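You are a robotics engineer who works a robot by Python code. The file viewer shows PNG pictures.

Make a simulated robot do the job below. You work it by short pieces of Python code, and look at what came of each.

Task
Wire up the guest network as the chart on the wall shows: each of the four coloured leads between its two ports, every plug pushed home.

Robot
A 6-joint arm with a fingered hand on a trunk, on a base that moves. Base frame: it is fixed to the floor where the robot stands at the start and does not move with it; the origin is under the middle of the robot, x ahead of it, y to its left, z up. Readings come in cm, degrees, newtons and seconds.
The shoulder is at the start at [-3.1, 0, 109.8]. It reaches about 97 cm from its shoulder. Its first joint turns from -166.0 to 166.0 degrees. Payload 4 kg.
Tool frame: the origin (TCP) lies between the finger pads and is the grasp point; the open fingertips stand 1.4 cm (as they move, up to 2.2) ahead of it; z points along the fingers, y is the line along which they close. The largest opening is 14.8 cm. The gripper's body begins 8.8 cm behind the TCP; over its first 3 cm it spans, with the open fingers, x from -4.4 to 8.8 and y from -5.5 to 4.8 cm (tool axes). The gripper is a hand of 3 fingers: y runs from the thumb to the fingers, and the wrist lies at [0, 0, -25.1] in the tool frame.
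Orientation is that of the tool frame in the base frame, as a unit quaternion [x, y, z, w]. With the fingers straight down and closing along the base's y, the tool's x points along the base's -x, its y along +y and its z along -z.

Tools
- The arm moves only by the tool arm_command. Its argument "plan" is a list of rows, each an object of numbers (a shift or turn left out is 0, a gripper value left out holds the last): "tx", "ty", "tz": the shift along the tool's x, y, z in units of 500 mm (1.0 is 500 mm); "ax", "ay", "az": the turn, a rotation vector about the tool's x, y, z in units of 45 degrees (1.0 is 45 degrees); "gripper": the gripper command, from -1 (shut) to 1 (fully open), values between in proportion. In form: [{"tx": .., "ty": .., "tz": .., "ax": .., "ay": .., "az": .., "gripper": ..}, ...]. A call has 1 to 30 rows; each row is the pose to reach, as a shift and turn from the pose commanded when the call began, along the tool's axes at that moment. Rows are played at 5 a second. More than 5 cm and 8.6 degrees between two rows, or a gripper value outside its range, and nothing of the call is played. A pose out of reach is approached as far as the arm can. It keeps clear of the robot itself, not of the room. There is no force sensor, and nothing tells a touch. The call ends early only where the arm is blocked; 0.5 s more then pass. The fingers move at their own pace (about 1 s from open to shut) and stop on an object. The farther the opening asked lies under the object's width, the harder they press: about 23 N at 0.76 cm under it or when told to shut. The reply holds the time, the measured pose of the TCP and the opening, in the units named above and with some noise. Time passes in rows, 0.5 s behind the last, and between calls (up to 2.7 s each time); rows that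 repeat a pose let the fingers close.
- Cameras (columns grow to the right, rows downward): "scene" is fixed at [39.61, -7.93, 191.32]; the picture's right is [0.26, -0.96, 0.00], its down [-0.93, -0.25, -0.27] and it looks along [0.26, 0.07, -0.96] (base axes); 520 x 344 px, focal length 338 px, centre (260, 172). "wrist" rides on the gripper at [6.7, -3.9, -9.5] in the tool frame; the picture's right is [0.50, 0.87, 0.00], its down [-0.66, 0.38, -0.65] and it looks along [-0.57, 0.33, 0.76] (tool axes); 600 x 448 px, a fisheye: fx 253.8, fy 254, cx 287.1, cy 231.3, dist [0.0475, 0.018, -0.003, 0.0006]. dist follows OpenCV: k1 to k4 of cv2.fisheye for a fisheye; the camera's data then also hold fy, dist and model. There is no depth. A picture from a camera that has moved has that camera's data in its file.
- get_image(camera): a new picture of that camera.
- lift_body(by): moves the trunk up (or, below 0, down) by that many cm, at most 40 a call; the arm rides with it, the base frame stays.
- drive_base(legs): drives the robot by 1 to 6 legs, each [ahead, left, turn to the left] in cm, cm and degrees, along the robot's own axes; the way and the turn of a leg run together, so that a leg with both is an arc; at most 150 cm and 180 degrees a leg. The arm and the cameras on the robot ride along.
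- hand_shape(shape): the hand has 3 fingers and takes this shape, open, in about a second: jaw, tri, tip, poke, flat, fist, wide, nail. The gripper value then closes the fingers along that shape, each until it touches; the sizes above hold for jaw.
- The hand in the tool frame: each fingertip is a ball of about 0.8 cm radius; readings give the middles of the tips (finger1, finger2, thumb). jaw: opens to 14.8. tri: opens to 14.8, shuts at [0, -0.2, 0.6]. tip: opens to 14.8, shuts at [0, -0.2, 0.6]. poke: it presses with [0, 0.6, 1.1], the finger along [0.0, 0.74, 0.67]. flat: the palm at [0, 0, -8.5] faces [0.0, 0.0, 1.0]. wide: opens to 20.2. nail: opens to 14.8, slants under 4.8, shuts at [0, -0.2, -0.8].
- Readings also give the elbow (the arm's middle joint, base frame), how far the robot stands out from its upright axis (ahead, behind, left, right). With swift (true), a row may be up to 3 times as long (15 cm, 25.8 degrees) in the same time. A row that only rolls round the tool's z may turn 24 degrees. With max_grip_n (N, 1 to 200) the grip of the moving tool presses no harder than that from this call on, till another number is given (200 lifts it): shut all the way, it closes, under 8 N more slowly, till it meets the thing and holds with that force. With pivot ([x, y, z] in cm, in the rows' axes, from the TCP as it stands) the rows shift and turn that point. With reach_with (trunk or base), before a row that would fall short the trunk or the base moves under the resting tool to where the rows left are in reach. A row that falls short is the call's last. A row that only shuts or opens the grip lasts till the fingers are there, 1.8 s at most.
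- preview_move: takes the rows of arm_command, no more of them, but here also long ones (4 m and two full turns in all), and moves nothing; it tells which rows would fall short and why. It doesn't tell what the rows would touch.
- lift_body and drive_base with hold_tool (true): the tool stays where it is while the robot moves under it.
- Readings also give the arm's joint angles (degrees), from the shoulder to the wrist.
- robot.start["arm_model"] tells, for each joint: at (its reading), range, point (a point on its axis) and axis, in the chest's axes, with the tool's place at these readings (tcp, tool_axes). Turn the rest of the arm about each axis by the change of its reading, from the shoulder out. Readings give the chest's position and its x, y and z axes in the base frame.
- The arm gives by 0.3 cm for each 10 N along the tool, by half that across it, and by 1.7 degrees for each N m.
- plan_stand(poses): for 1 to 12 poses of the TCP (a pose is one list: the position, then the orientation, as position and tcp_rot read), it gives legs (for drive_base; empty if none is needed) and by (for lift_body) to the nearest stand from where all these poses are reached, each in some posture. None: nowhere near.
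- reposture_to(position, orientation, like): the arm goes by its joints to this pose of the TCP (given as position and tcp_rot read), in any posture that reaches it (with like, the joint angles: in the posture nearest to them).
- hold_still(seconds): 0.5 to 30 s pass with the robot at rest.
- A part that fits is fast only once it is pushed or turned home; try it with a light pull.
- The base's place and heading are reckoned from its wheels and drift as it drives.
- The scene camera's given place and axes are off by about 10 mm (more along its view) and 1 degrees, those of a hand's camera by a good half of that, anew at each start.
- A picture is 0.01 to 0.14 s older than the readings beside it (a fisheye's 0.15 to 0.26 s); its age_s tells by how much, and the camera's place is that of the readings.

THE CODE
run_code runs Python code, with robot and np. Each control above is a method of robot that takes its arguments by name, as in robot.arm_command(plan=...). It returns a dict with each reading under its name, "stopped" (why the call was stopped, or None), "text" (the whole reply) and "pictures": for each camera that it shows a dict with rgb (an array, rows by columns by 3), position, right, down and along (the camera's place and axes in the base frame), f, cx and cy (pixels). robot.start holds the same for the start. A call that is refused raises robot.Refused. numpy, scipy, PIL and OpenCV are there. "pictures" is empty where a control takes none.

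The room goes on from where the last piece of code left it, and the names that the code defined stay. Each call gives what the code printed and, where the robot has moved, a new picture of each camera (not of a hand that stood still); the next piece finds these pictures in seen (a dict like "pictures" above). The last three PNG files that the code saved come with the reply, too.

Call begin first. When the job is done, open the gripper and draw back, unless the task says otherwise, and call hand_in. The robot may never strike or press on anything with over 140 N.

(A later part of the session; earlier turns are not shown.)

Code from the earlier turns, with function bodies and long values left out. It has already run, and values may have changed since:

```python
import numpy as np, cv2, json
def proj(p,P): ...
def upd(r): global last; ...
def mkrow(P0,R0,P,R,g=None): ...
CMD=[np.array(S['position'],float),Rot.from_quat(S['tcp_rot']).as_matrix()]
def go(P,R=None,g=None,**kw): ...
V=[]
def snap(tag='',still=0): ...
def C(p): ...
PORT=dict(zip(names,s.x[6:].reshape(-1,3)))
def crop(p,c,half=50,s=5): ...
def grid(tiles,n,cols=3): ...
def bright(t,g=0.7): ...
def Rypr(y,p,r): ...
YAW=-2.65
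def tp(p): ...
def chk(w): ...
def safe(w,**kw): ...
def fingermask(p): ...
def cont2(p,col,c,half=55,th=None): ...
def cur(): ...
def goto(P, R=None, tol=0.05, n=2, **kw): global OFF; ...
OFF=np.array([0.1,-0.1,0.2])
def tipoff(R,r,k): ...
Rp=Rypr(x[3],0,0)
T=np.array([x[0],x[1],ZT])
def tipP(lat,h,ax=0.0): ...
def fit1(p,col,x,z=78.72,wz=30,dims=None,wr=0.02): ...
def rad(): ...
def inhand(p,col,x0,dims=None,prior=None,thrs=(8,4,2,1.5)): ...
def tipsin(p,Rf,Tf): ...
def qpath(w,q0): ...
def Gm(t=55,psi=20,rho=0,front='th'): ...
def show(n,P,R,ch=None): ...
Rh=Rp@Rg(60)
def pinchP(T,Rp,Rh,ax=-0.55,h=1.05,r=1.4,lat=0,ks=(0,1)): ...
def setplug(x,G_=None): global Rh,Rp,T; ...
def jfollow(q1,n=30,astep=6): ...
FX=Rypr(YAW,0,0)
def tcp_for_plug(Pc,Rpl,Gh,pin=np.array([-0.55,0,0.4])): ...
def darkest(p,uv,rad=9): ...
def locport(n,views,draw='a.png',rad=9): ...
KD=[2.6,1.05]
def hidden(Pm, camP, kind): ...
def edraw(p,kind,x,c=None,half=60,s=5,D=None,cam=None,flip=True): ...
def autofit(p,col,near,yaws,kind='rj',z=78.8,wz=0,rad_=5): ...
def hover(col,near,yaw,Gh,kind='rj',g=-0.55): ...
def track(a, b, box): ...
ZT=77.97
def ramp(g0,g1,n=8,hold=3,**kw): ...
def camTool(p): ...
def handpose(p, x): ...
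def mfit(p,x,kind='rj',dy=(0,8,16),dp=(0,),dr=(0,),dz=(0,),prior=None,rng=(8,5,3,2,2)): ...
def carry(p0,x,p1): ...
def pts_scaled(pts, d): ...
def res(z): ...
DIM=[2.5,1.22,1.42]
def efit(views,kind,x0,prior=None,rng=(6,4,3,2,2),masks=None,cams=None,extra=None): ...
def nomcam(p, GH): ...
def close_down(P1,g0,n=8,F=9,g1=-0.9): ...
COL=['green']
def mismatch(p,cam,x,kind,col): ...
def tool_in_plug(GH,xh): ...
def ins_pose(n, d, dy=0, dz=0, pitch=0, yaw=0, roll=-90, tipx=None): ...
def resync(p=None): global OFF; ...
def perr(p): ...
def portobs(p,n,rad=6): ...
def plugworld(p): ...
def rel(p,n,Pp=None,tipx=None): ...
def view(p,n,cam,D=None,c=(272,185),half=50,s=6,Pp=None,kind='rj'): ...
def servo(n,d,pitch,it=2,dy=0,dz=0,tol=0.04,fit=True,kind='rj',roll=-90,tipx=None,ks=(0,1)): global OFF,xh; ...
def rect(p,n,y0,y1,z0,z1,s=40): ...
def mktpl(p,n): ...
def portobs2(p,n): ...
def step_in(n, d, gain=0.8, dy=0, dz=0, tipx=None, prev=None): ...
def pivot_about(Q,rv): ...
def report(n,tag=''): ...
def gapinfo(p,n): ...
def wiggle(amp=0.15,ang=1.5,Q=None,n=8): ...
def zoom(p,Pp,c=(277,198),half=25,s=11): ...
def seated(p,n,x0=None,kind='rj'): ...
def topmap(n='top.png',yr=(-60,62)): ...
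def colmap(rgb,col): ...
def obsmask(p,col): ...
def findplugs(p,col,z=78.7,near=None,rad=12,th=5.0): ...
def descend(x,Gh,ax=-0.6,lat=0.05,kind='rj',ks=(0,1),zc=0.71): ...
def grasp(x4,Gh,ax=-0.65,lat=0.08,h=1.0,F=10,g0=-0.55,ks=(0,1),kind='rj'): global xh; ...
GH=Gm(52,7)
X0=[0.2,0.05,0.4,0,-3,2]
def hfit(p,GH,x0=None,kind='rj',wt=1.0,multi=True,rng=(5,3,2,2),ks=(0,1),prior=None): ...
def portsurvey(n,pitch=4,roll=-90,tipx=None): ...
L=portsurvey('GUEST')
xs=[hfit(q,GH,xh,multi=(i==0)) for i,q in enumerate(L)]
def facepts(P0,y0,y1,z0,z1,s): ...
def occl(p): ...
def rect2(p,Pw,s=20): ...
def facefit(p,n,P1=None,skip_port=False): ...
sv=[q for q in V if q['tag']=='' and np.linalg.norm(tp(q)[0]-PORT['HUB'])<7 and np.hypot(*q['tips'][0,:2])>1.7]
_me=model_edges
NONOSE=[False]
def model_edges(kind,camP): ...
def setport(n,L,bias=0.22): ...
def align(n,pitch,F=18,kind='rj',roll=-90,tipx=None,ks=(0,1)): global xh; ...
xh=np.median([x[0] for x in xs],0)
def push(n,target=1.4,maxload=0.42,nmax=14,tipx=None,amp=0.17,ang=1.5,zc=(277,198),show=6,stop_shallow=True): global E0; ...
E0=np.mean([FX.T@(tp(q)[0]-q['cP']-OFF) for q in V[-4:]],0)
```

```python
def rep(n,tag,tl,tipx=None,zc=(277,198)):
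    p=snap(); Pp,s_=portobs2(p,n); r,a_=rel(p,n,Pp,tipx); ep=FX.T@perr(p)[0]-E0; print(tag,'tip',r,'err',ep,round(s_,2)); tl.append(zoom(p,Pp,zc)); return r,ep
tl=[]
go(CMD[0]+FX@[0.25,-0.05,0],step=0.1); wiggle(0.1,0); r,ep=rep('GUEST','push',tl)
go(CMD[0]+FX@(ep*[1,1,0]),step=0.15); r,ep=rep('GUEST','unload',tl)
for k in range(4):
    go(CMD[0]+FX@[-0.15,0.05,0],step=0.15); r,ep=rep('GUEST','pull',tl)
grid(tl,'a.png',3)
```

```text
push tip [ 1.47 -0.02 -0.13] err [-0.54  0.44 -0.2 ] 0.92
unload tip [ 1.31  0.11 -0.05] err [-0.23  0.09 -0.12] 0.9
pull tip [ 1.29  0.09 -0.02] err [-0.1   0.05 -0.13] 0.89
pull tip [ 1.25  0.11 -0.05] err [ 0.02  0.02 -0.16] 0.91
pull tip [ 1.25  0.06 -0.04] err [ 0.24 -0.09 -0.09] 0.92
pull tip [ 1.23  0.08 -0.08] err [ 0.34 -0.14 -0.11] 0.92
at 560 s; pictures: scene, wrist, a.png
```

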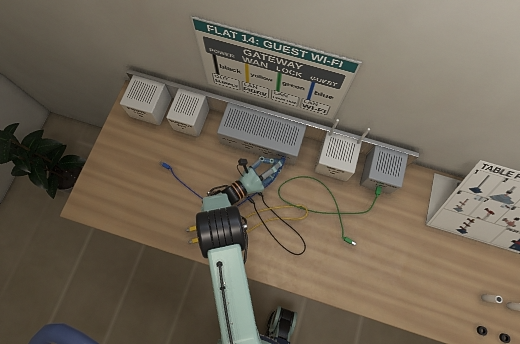

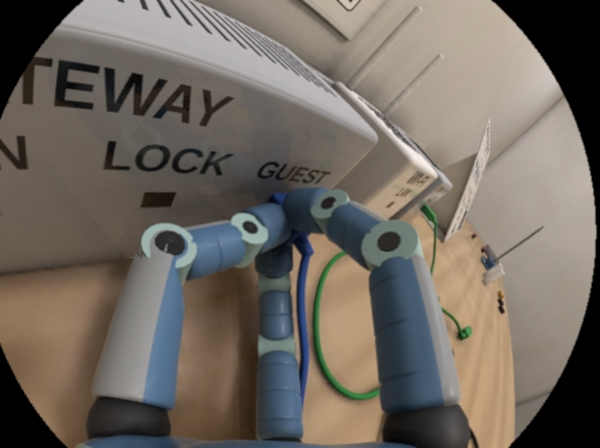

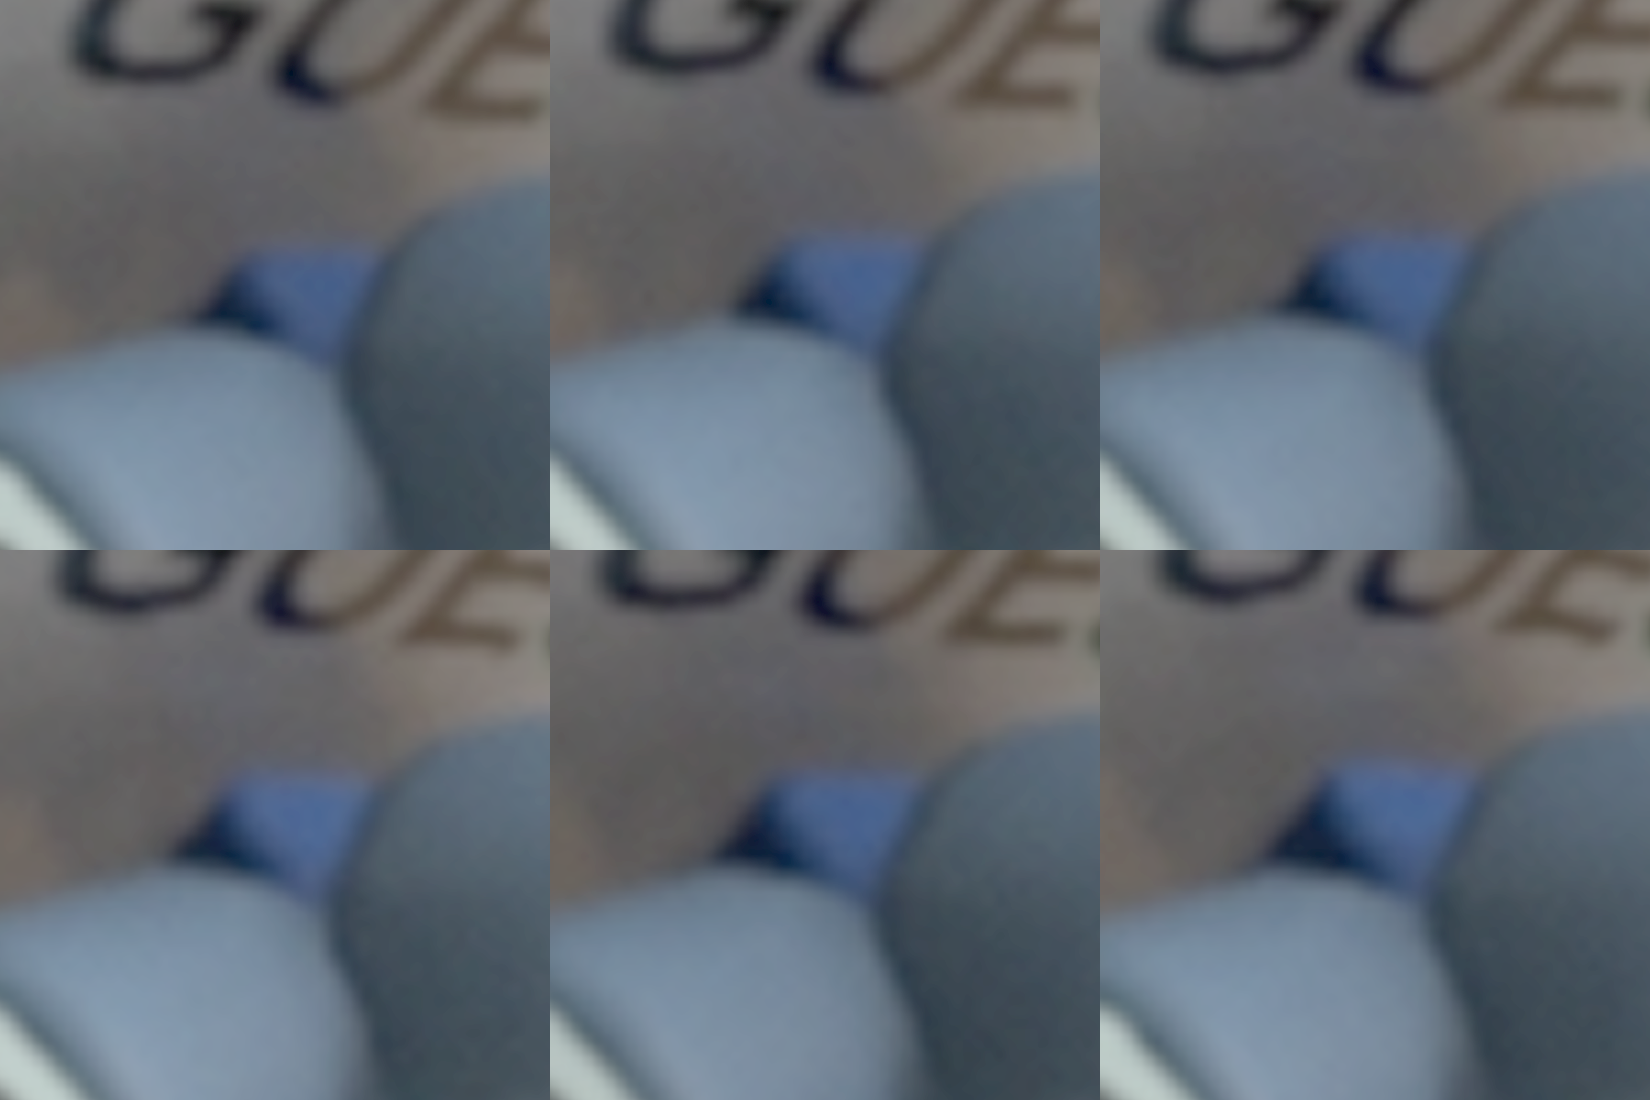

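```python
def release(n,kind='rj',side=1):
    tl=[]; r,ep=rep(n,'before',tl)
    go(CMD[0]+FX@(ep*[0.75,0.9,0.5]),step=0.15)
    ramp(-1,-0.78,4,hold=1,max_grip_n=200)
    rows=[mkrow(CMD[0],CMD[1],CMD[0]+FX@np.array([-0.5,0.35*side,0.05])*a,CMD[1],-0.78+0.08*a) for a in(.25,.5,.75,1,1)]
    upd(robot.arm_command(plan=rows)); CMD[0]=CMD[0]+FX@[-0.5,0.35*side,0.05]
    go(CMD[0]+FX@[-0.4,1.2*side,0.1],step=0.3); a=snap('rel',0.5)
    go(CMD[0]+FX@[-1.8,1.0*side,1.2],step=0.5); b=snap('rel',0.5)
    return a,b
def seated(p,n,kind='rj',roll=-90):
    P1,s_,t=facefit(p,n,skip_port=True); d=P1-C(p)['position']; Pp=P1-0.3*d/np.linalg.norm(d); L=DIM[0]/2 if kind=='rj' else KD[0]/2
    x0=np.r_[Pp-FX@[L+0.05,0,0],YAW,0,roll]
    def ex(x):
        q=FX.T@(x[:3]+Rypr(*x[3:])@[L,0,0]-Pp); return np.r_[[q[1]/0.05]*4,[q[2]/0.05]*4]
    NONOSE[0]=True
    try:
        x,e,D=max((efit([p],kind,x0+np.r_[FX@[dx,0,0],0,0,0],prior=[0,0,0,0.3,0.3,0.3],rng=(5,3,2,2),extra=ex) for dx in(0,-0.15)),key=lambda r:r[1]['n'])
        print(n,'body front rel. port',FX.T@(x[:3]+Rypr(*x[3:])@[L,0,0]-Pp),'angles',x[3:]-[YAW,0,roll],e['n'],e['med'],round(s_,2))
        t=edraw(p,kind,x,None,50,6,None,flip=False)
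    finally: NONOSE[0]=False
    return t,np.ascontiguousarray(bright(crop(p,proj(C(p),Pp),25,12),0.6)[::-1,::-1])
tl=[]
go(CMD[0]+FX@[0.95,-0.35,0.05],step=0.15); wiggle(0.1,0)
a,b=release('GUEST')
grid([*seated(a,'GUEST'),*seated(b,'GUEST')],'a.png',2)
```

```text
before tip [ 1.33  0.19 -0.02] err [-0.41  0.31 -0.  ] 0.93
GUEST body front rel. port [-0.01 -0.03  0.02] angles [ 1.29  0.85 -0.44] 69 0.25 0.83
GUEST body front rel. port [ 0.   -0.01  0.02] angles [ 1.86  0.41 -0.72] 89 0.21 0.92
at 571 s; pictures: scene, wrist, a.png
```

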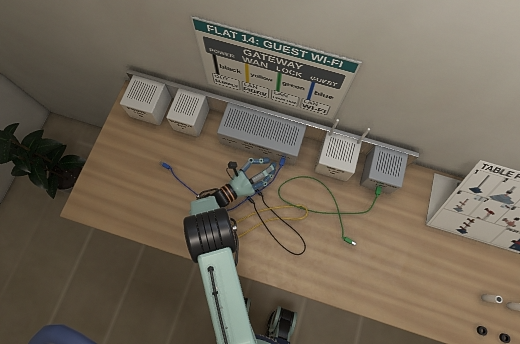

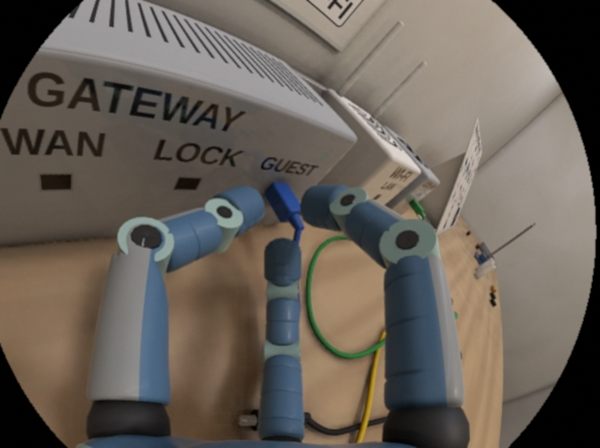

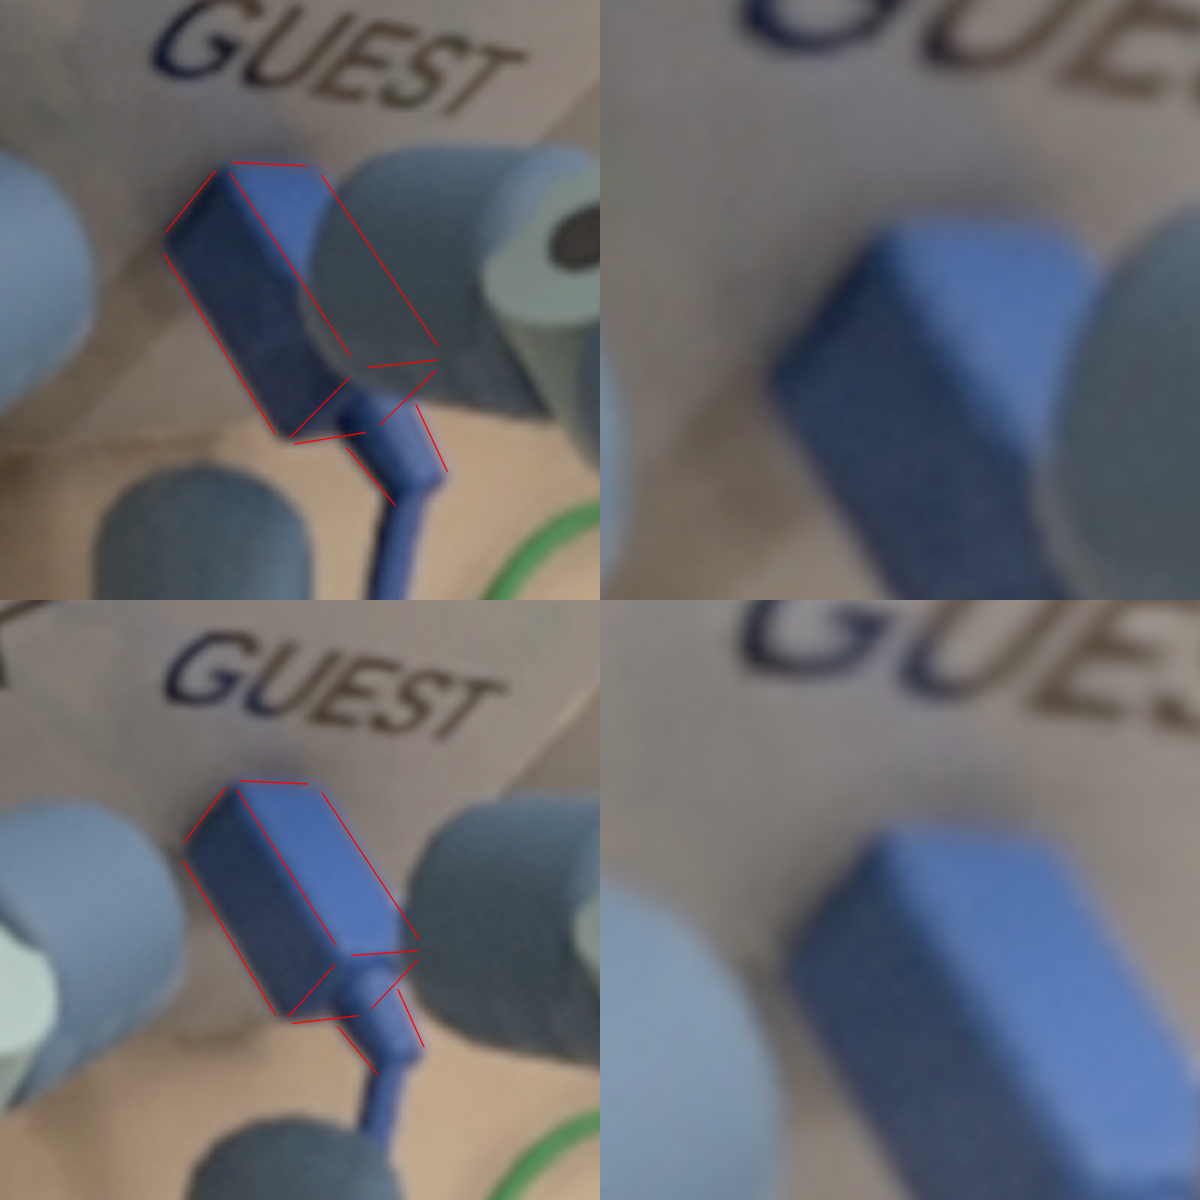

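```python
COL[0]='green'; G0=Gm(46,9)
go(CMD[0]+[-1.5,1,1.5],step=1); 
setplug([56.2,-36.2,0,-104],G0)
w=[(CMD[0]+[-1,0,7],CMD[1]),([60,-20,92],Rypr(-40,0,-55)@G0),([57,-33,90],Rypr(-85,0,-15)@G0),(pinchP(T,Rp,Rh,h=7,lat=-2.2,ax=-1.5),Rh)]
safe(w,step=3,astep=6,g=-0.55); resync(snap('',0.7))
p=goto(pinchP(T,Rp,Rh,h=4.2,lat=-2.4,ax=-1.7),Rh,n=0,step=1); p=snap('',0.5)
c=findplugs(p,'green',near=T,rad=5); print(c)
x,e,D=mfit(p,[*c[0][0],-104,0,0],dy=(-8,0,8),dr=(0,15,30),prior=[0,0,3,0.01,0.1,0.01]); print(x,e)
grid([edraw(p,'rj',x,(285,220),70,5,D[0])],'a.png',1)
SCOFF=np.array([1.0,-2.2,0]); topmap()
```

```text
[(array([ 56.47, -35.88,  78.7 ]), np.float64(78.46787056743013), 489)]
[  56.4   -35.89   78.75 -104.85   -0.57    0.65] {'med': 0.24, 'n': 135, 'N': 140, 'sd': array([0.04, 0.03, 0.05, 0.79, 1.02, 1.03])}
at 580 s; pictures: scene, wrist, a.png, top.png
```

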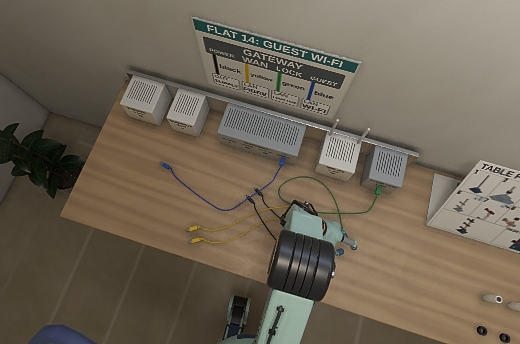

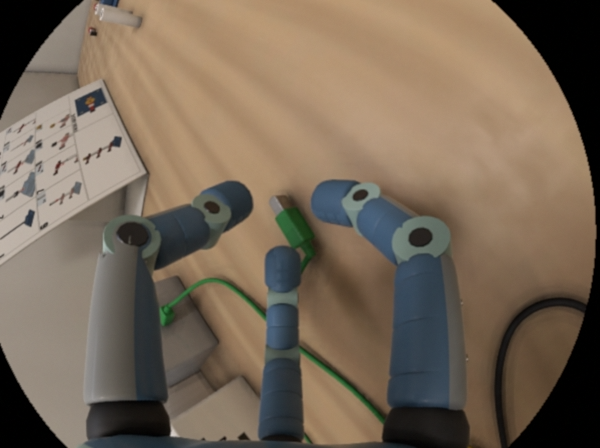

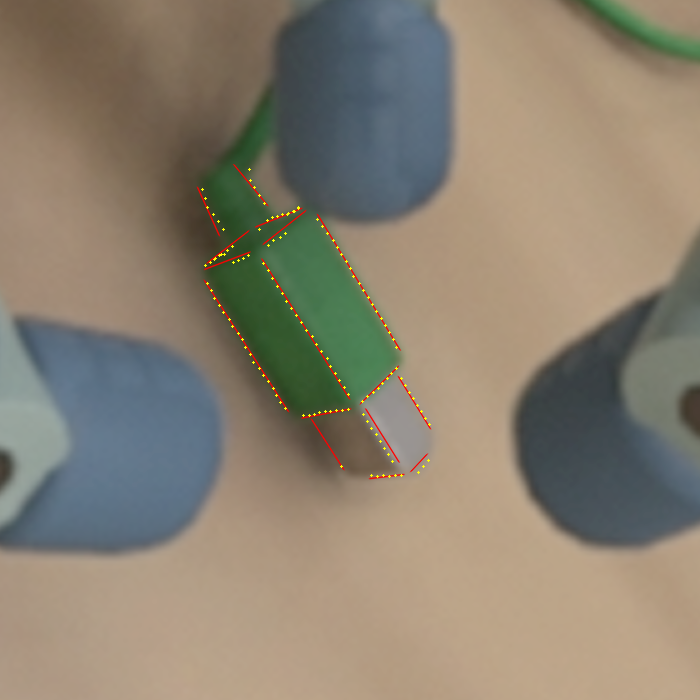

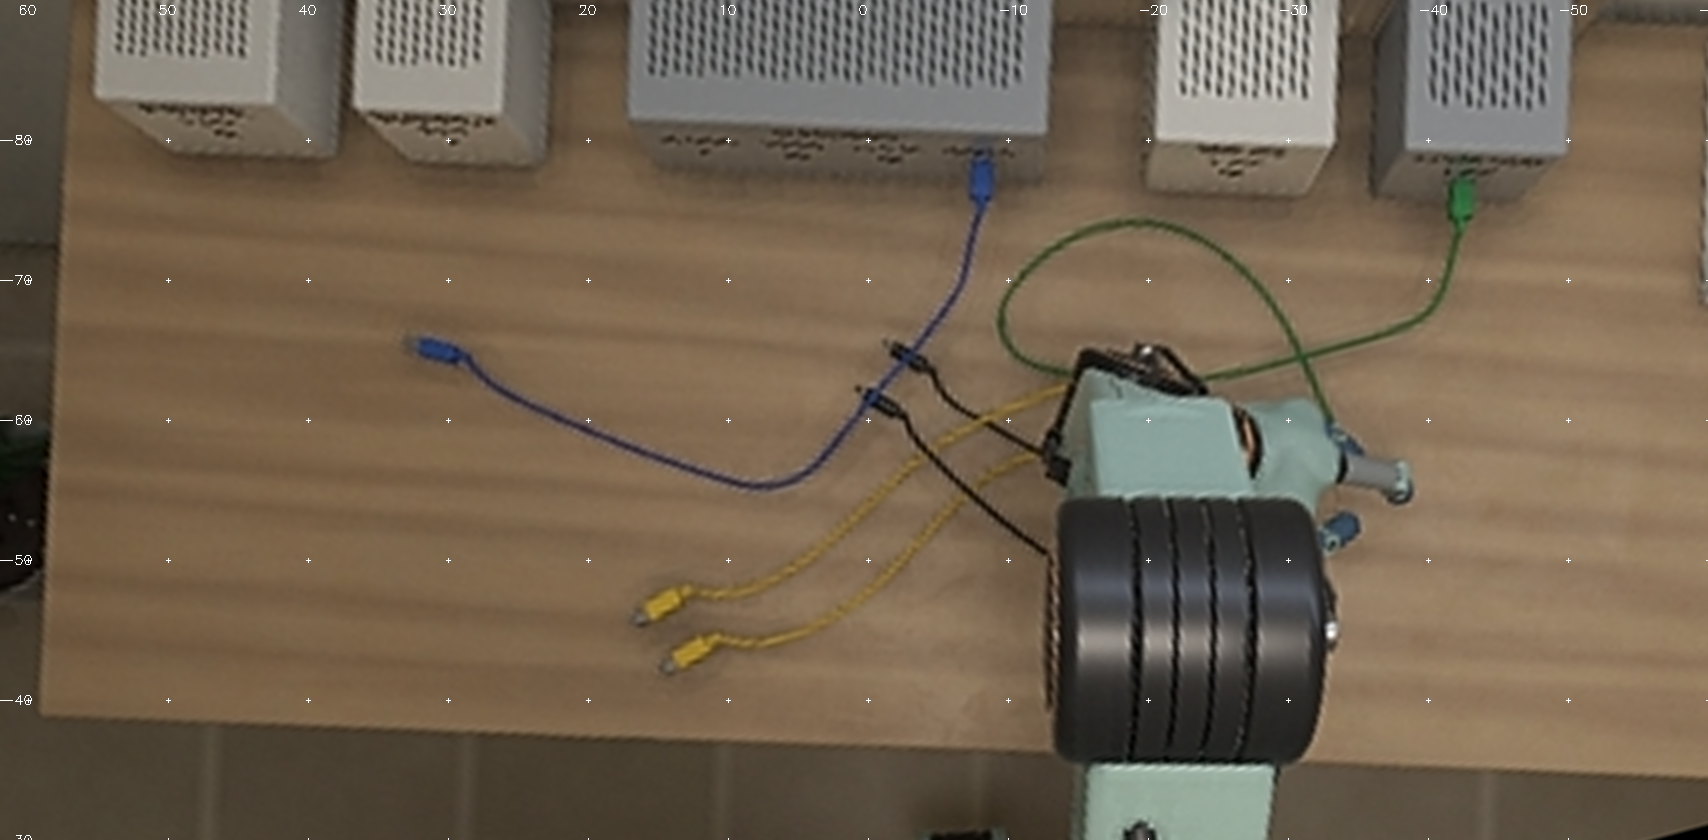

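```python
import inspect
a,x4,D4=descend(x,G0)
grid([edraw(a,'rj',x4,(285,200),80,5,D4[0])],'a.png',1)
```

```text
down [  56.52  -35.81   78.61 -106.21   -1.47    1.93] 113 0.2 offset [-0.11  0.1   0.64]
[[-0.45 -2.05  0.6 ]
 [-1.27  2.14  0.64]
 [ 1.67  0.5   3.3 ]]
at 583 s; pictures: scene, wrist, a.png
```

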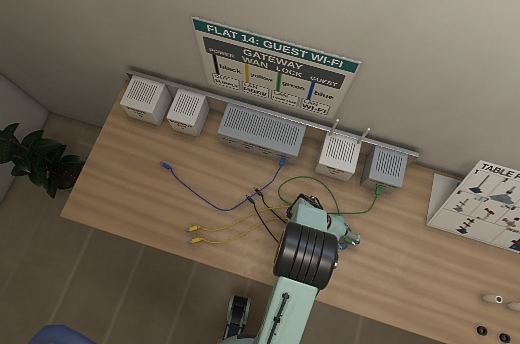

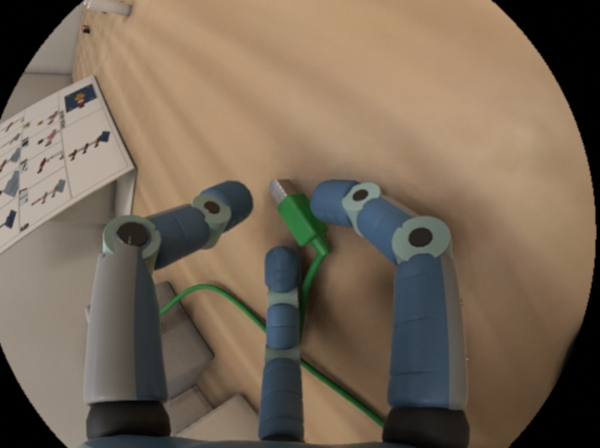

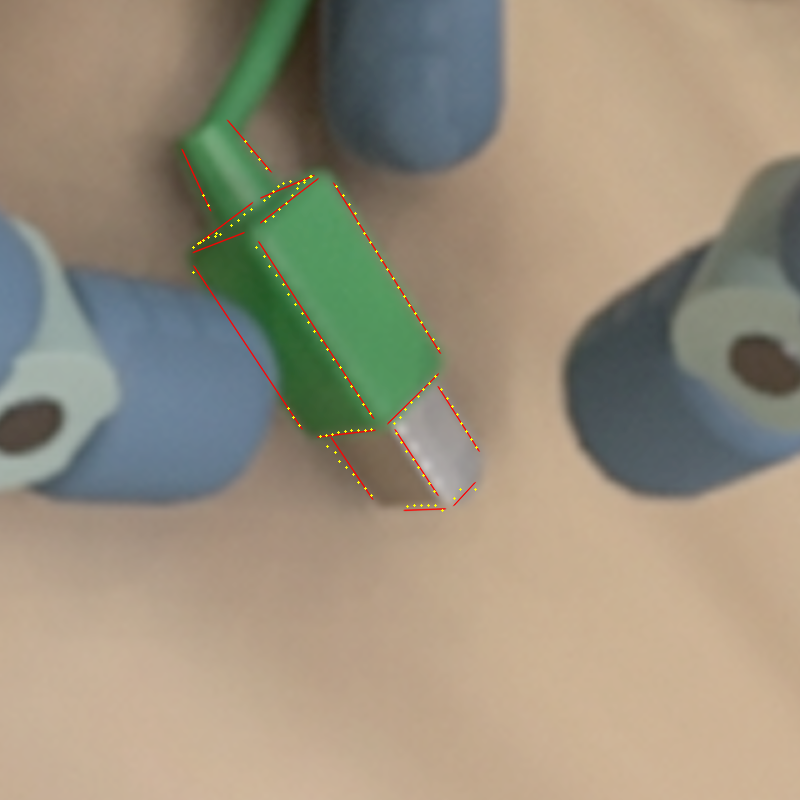

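```python
grasp(x4,G0)
```

```text
1.16 [ 0.55  0.25  0.22  6.56 -6.02  0.65] {'med': 0.4, 'n': 30, 'N': 40, 'mis': 146, 'tips': [[-0.87, -1.16, 0.8], [-0.88, 1.18, 0.68], [-0.36, -0.22, 1.57]], 'psi,rho,t': [0.4, -0.6, 46.0]}
1.16 [ 0.64  0.32  0.26  7.62 -7.18  2.2 ] {'med': 0.17, 'n': 54, 'N': 59, 'mis': 107, 'tips': [[-0.98, -1.18, 0.82], [-0.92, 1.19, 0.68], [-0.57, -0.18, 1.38]], 'psi,rho,t': [-0.6, -2.3, 44.8]}
at 589 s; pictures: scene, wrist, a.png
```

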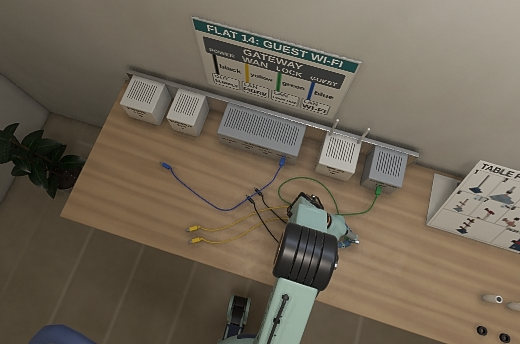

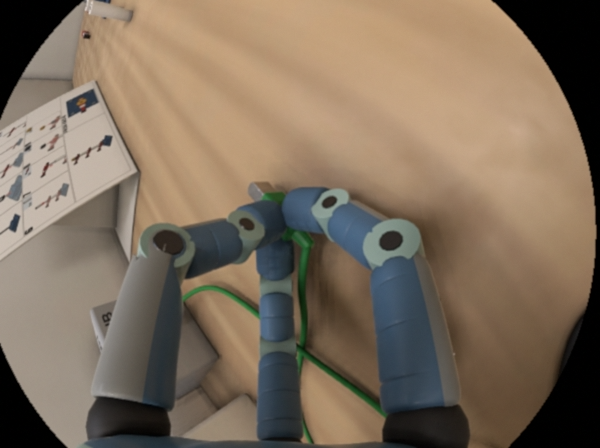

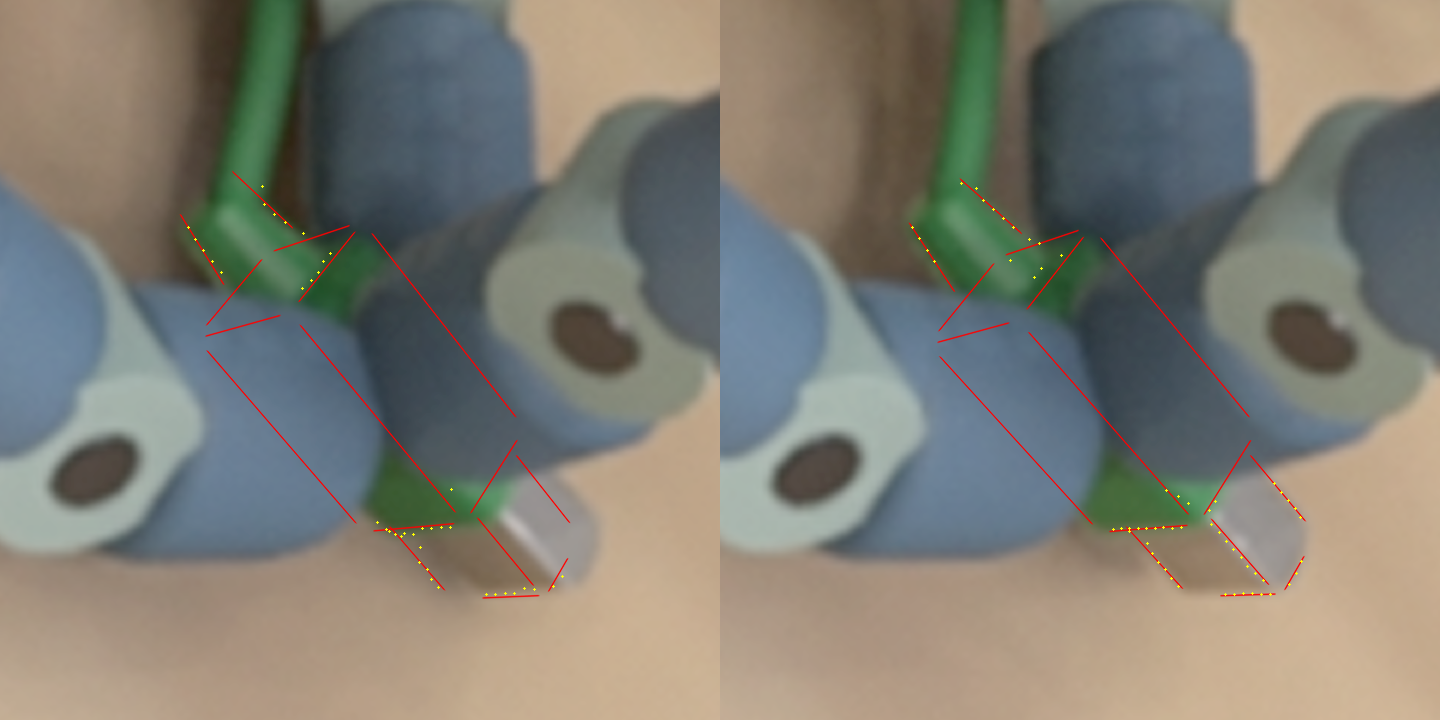

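```python
xh_g=xh.copy()
COL[0]='blue'; tl=[]
for i in (218,226):
    xx,e,D,cam=hfit(V[i],GH,xh_g*0+X0); print(i,xx,e); tl.append(edraw(V[i],'rj',xx,(285,220),60,5,D[0],cam))
COL[0]='green'
for i in (170,259):
    xx,e,D,cam=hfit(V[i],GH,xh_g); print(i,V[i]['tips'].round(2).tolist(),V[i]['cP'],xx,e); tl.append(edraw(V[i],'rj',xx,(285,220),60,5,D[0],cam))
grid(tl,'a.png',2)
```

```text
218 [ 0.26  0.08  0.43  3.84 -3.95  3.27] {'med': 0.2, 'n': 47, 'N': 52, 'mis': 113, 'tips': [[-0.73, -1.19, 0.4], [-0.75, 1.19, 0.24], [0.0, 0.14, 1.38]], 'psi,rho,t': [3.2, -3.0, 47.9]}
226 [0.28 0.07 0.41 4.25 0.83 1.67] {'med': 0.21, 'n': 61, 'N': 63, 'mis': 119, 'tips': [[-0.64, -1.11, 0.43], [-0.81, 1.11, 0.33], [-0.32, 0.09, 1.16]], 'psi,rho,t': [2.8, -1.7, 52.7]}
170 [[1.2, 0.19, 0.43], [-1.13, 0.17, 0.42], [0.09, -0.54, 0.12]] [ 72.2  -40.45  83.23] [  0.17   0.03   0.81   6.34 -10.24   0.42] {'med': 0.32, 'n': 38, 'N': 49, 'mis': 161, 'tips': [[-0.47, -1.15, 0.16], [-0.49, 1.18, 0.17], [-0.14, -0.03, 0.87]], 'psi,rho,t': [0.6, -0.3, 41.8]}
259 [[1.05, 0.2, 0.37], [-1.33, 0.21, 0.43], [0.06, -0.51, 0.23]] [ 56.65 -35.15  80.97] [ 0.66  0.33  0.26  8.03 -6.6   1.99] {'med': 0.18, 'n': 55, 'N': 58, 'mis': 112, 'tips': [[-1.01, -1.18, 0.81], [-0.93, 1.19, 0.68], [-0.6, -0.18, 1.38]], 'psi,rho,t': [-1.0, -2.1, 45.4]}
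at 589 s; pictures: a.png
```

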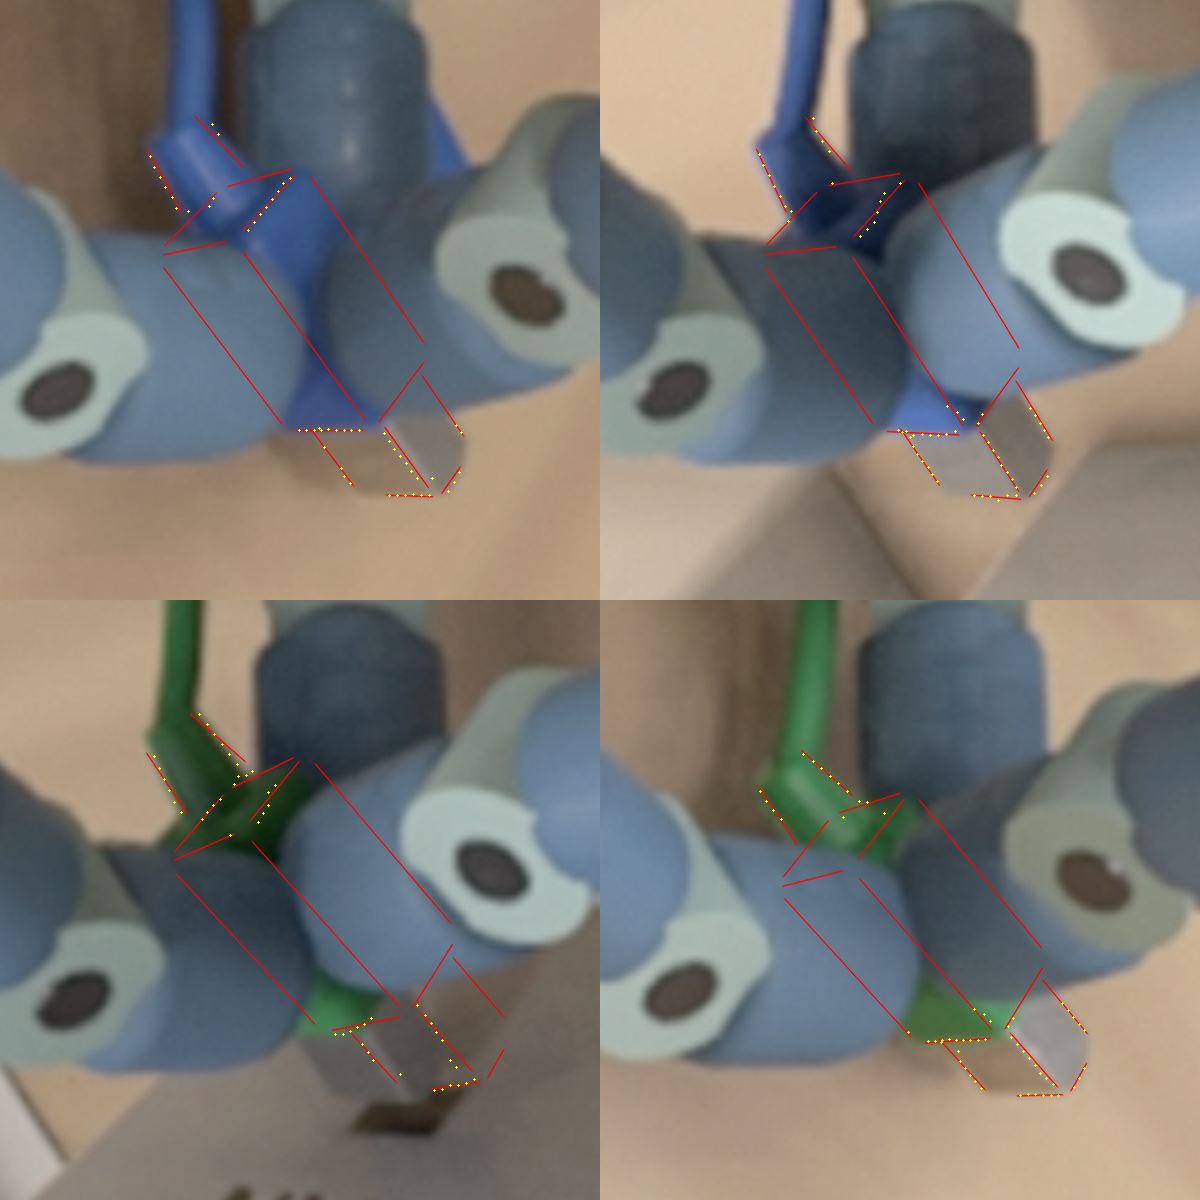

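```python
go(CMD[0]+[0,0,-1.05],step=0.2)
ramp(-1,-0.55,8,hold=2,max_grip_n=200)
go(CMD[0]+[0,0,0.6],step=0.3); a=snap('',0.6)
x5,e,D=mfit(a,x4,'rj',dy=(0,-5,5,-10,10),prior=[0,0,3,0.01,0.1,0.01],rng=(6,4,3,2)); print(x5,e)
print(tipsin(a,Rypr(x5[3],0,0),x5[:3])); print(perr(a),OFF)
grid([edraw(a,'rj',x5,(285,200),80,5,D[0])],'a.png',1)
```

```text
[  56.71  -35.56   78.7  -106.76   -4.09   30.01] {'med': 0.39, 'n': 81, 'N': 102, 'sd': array([0.08, 0.04, 0.13, 0.8 , 1.19, 0.9 ])}
[[-0.34 -2.23  0.58]
 [-1.06  2.14  0.58]
 [ 1.87  0.42  3.33]]
(array([-0.  , -0.03,  0.01]), array([-0.09, -0.17,  0.08])) [ 0.12 -0.11  0.12]
at 595 s; pictures: scene, wrist, a.png
```

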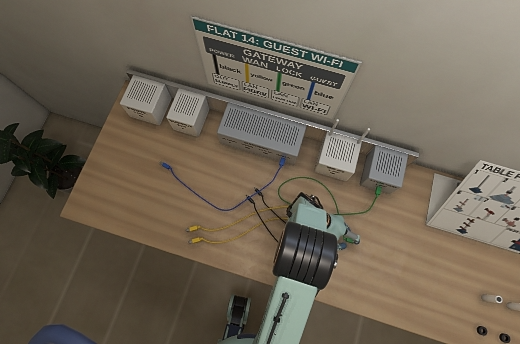

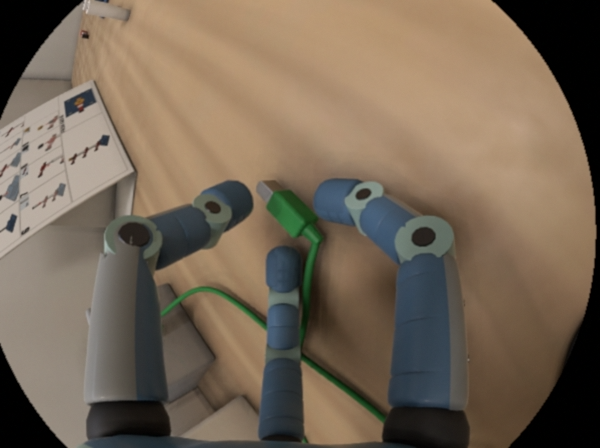

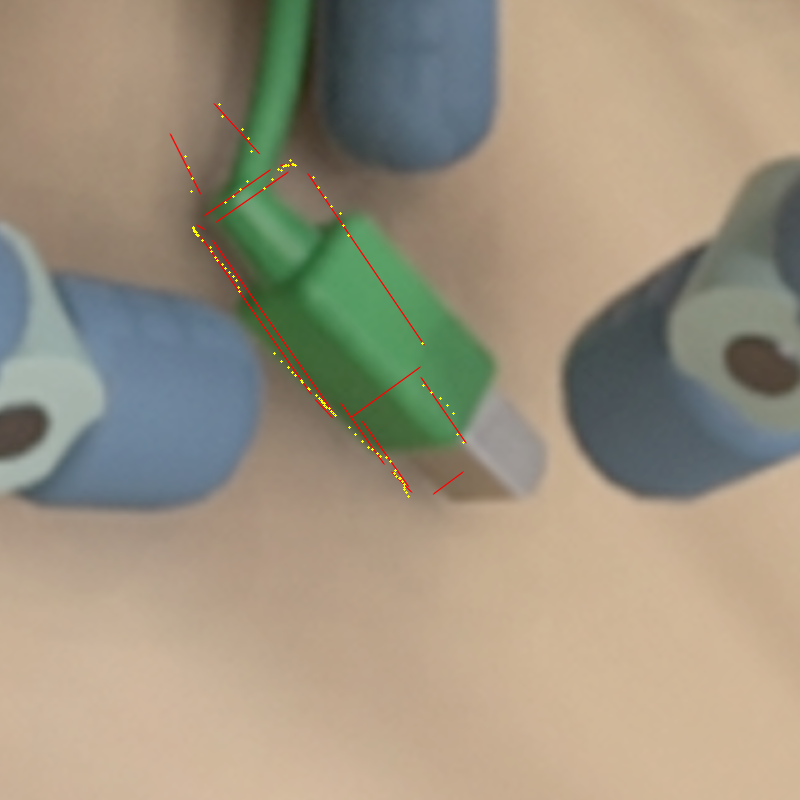

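```python
x5,e,D=autofit(a,'green',np.array([56.7,-36,78]),[-98],z=ZT+0.7,wz=5); print(x5,e)
print(tipsin(a,Rypr(x5[3],0,0),x5[:3]))
grid([edraw(a,'rj',x5,(285,200),80,5,D[0])],'a.png',1)
```

```text
[ 56.64 -36.36  78.91 -93.92  -0.74   1.67] {'med': 0.19, 'n': 131, 'N': 142, 'sd': array([0.03, 0.03, 0.05, 0.47, 0.72, 0.75])}
[[-1.63 -2.08  0.37]
 [-1.37  2.34  0.37]
 [ 1.11  0.01  3.12]]
at 595 s; pictures: a.png
```

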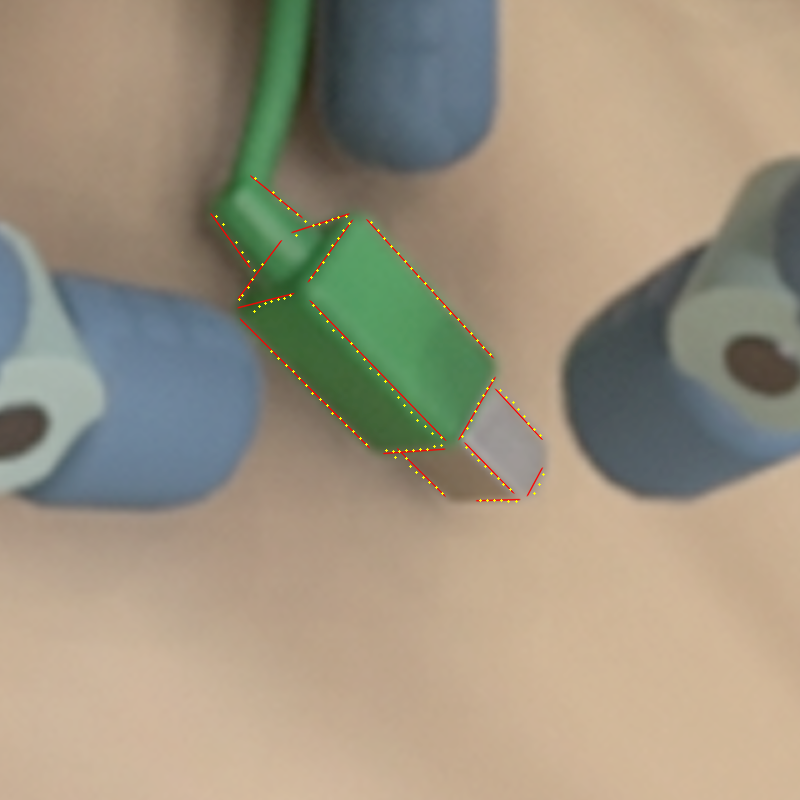

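```python
k0=len(V)
setplug(x5,G0)
safe([(pinchP(T,Rp,Rh,h=3.5,lat=0,ax=-1.5)-OFF,Rh)],step=0.6)
safe([(pinchP(T,Rp,Rh,h=3.8,lat=-2.2,ax=-2.5)-OFF,Rh)],step=1); p1=snap('',0.6)
safe([(pinchP(T,Rp,Rh,h=3.8,lat=2.5,ax=-3.5)-OFF,Rh)],step=1); p2=snap('',0.6)
a,x4,D4=descend(x5,G0)
xm,e,D=efit([p1,p2,a],'rj',x4,prior=[0,0,0,0.01,0.1,0.01]); print(xm,e)
for q in (p1,p2,a): print(efit([q],'rj',xm,prior=[0,0,0,0.01,0.1,0.01])[0])
grid([edraw(q,'rj',xm,tuple(np.round(proj(C(q),xm[:3])).astype(int).ravel()),50,6,d) for q,d in zip((p1,p2,a),D)],'a.png',3)
```

```text
down [ 56.67 -36.46  78.59 -95.33  -2.64   1.66] 119 0.23 offset [0.1  0.03 0.62]
[[-0.74 -2.16  0.51]
 [-1.44  2.11  0.5 ]
 [ 1.51  0.42  3.25]]
[ 56.46 -36.26  78.94 -93.24   0.42   1.3 ] {'med': 0.3, 'n': 305, 'N': 399, 'sd': array([0.01, 0.01, 0.02, 0.27, 0.5 , 0.48])}
[ 56.67 -36.32  78.72 -93.23  -0.36   0.08]
[ 56.47 -36.27  78.92 -93.12   1.75   0.41]
[ 56.66 -36.46  78.6  -95.22  -2.61   1.75]
at 602 s; pictures: scene, wrist, a.png
```

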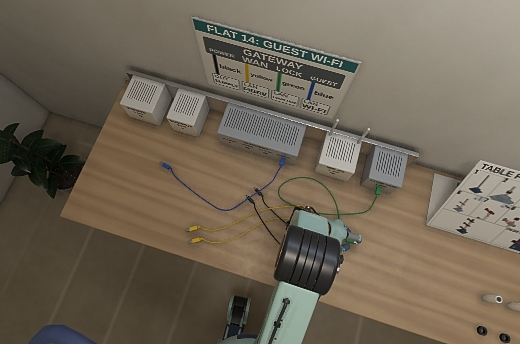

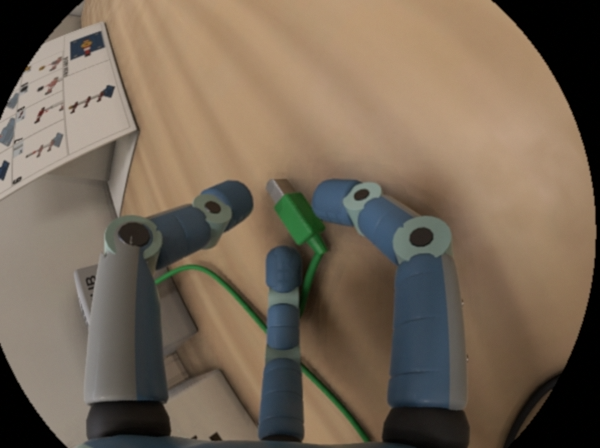

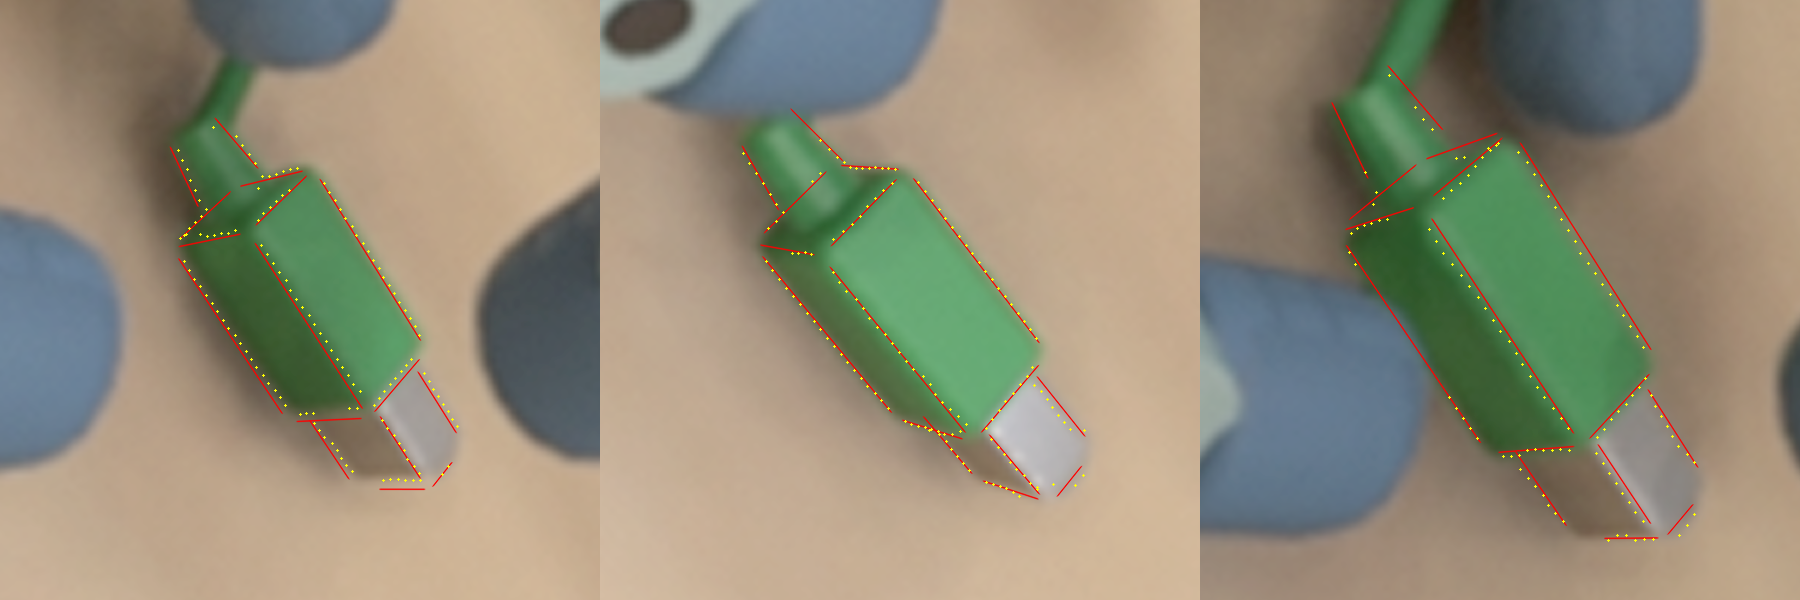

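```python
grasp(x4,G0,ax=-0.5,h=0.86); print(V[-2]['tips'].round(2).tolist(),V[-1]['tips'].round(2).tolist(),perr(V[-2]))
```

```text
1.11 [ 0.31  0.08  0.48  5.78 -9.42  1.93] {'med': 0.23, 'n': 53, 'N': 54, 'mis': 139, 'tips': [[-0.72, -1.2, 0.37], [-0.73, 1.23, 0.28], [0.05, 0.08, 1.29]], 'psi,rho,t': [1.2, -1.7, 42.5]}
1.11 [ 0.33  0.11  0.45  7.14 -2.52  2.9 ] {'med': 0.18, 'n': 49, 'N': 54, 'mis': 108, 'tips': [[-0.8, -1.21, 0.33], [-0.75, 1.22, 0.2], [-0.12, 0.08, 1.32]], 'psi,rho,t': [-0.1, -2.9, 49.5]}
[[1.22, 0.43, 0.44], [-1.21, 0.41, 0.48], [-0.02, -0.81, 0.27]] [[1.22, 0.43, 0.44], [-1.21, 0.41, 0.48], [-0.02, -0.81, 0.27]] (array([-0.03,  0.  , -1.23]), array([-0.05, -0.18, -0.19]))
at 608 s; pictures: scene, wrist, a.png
```

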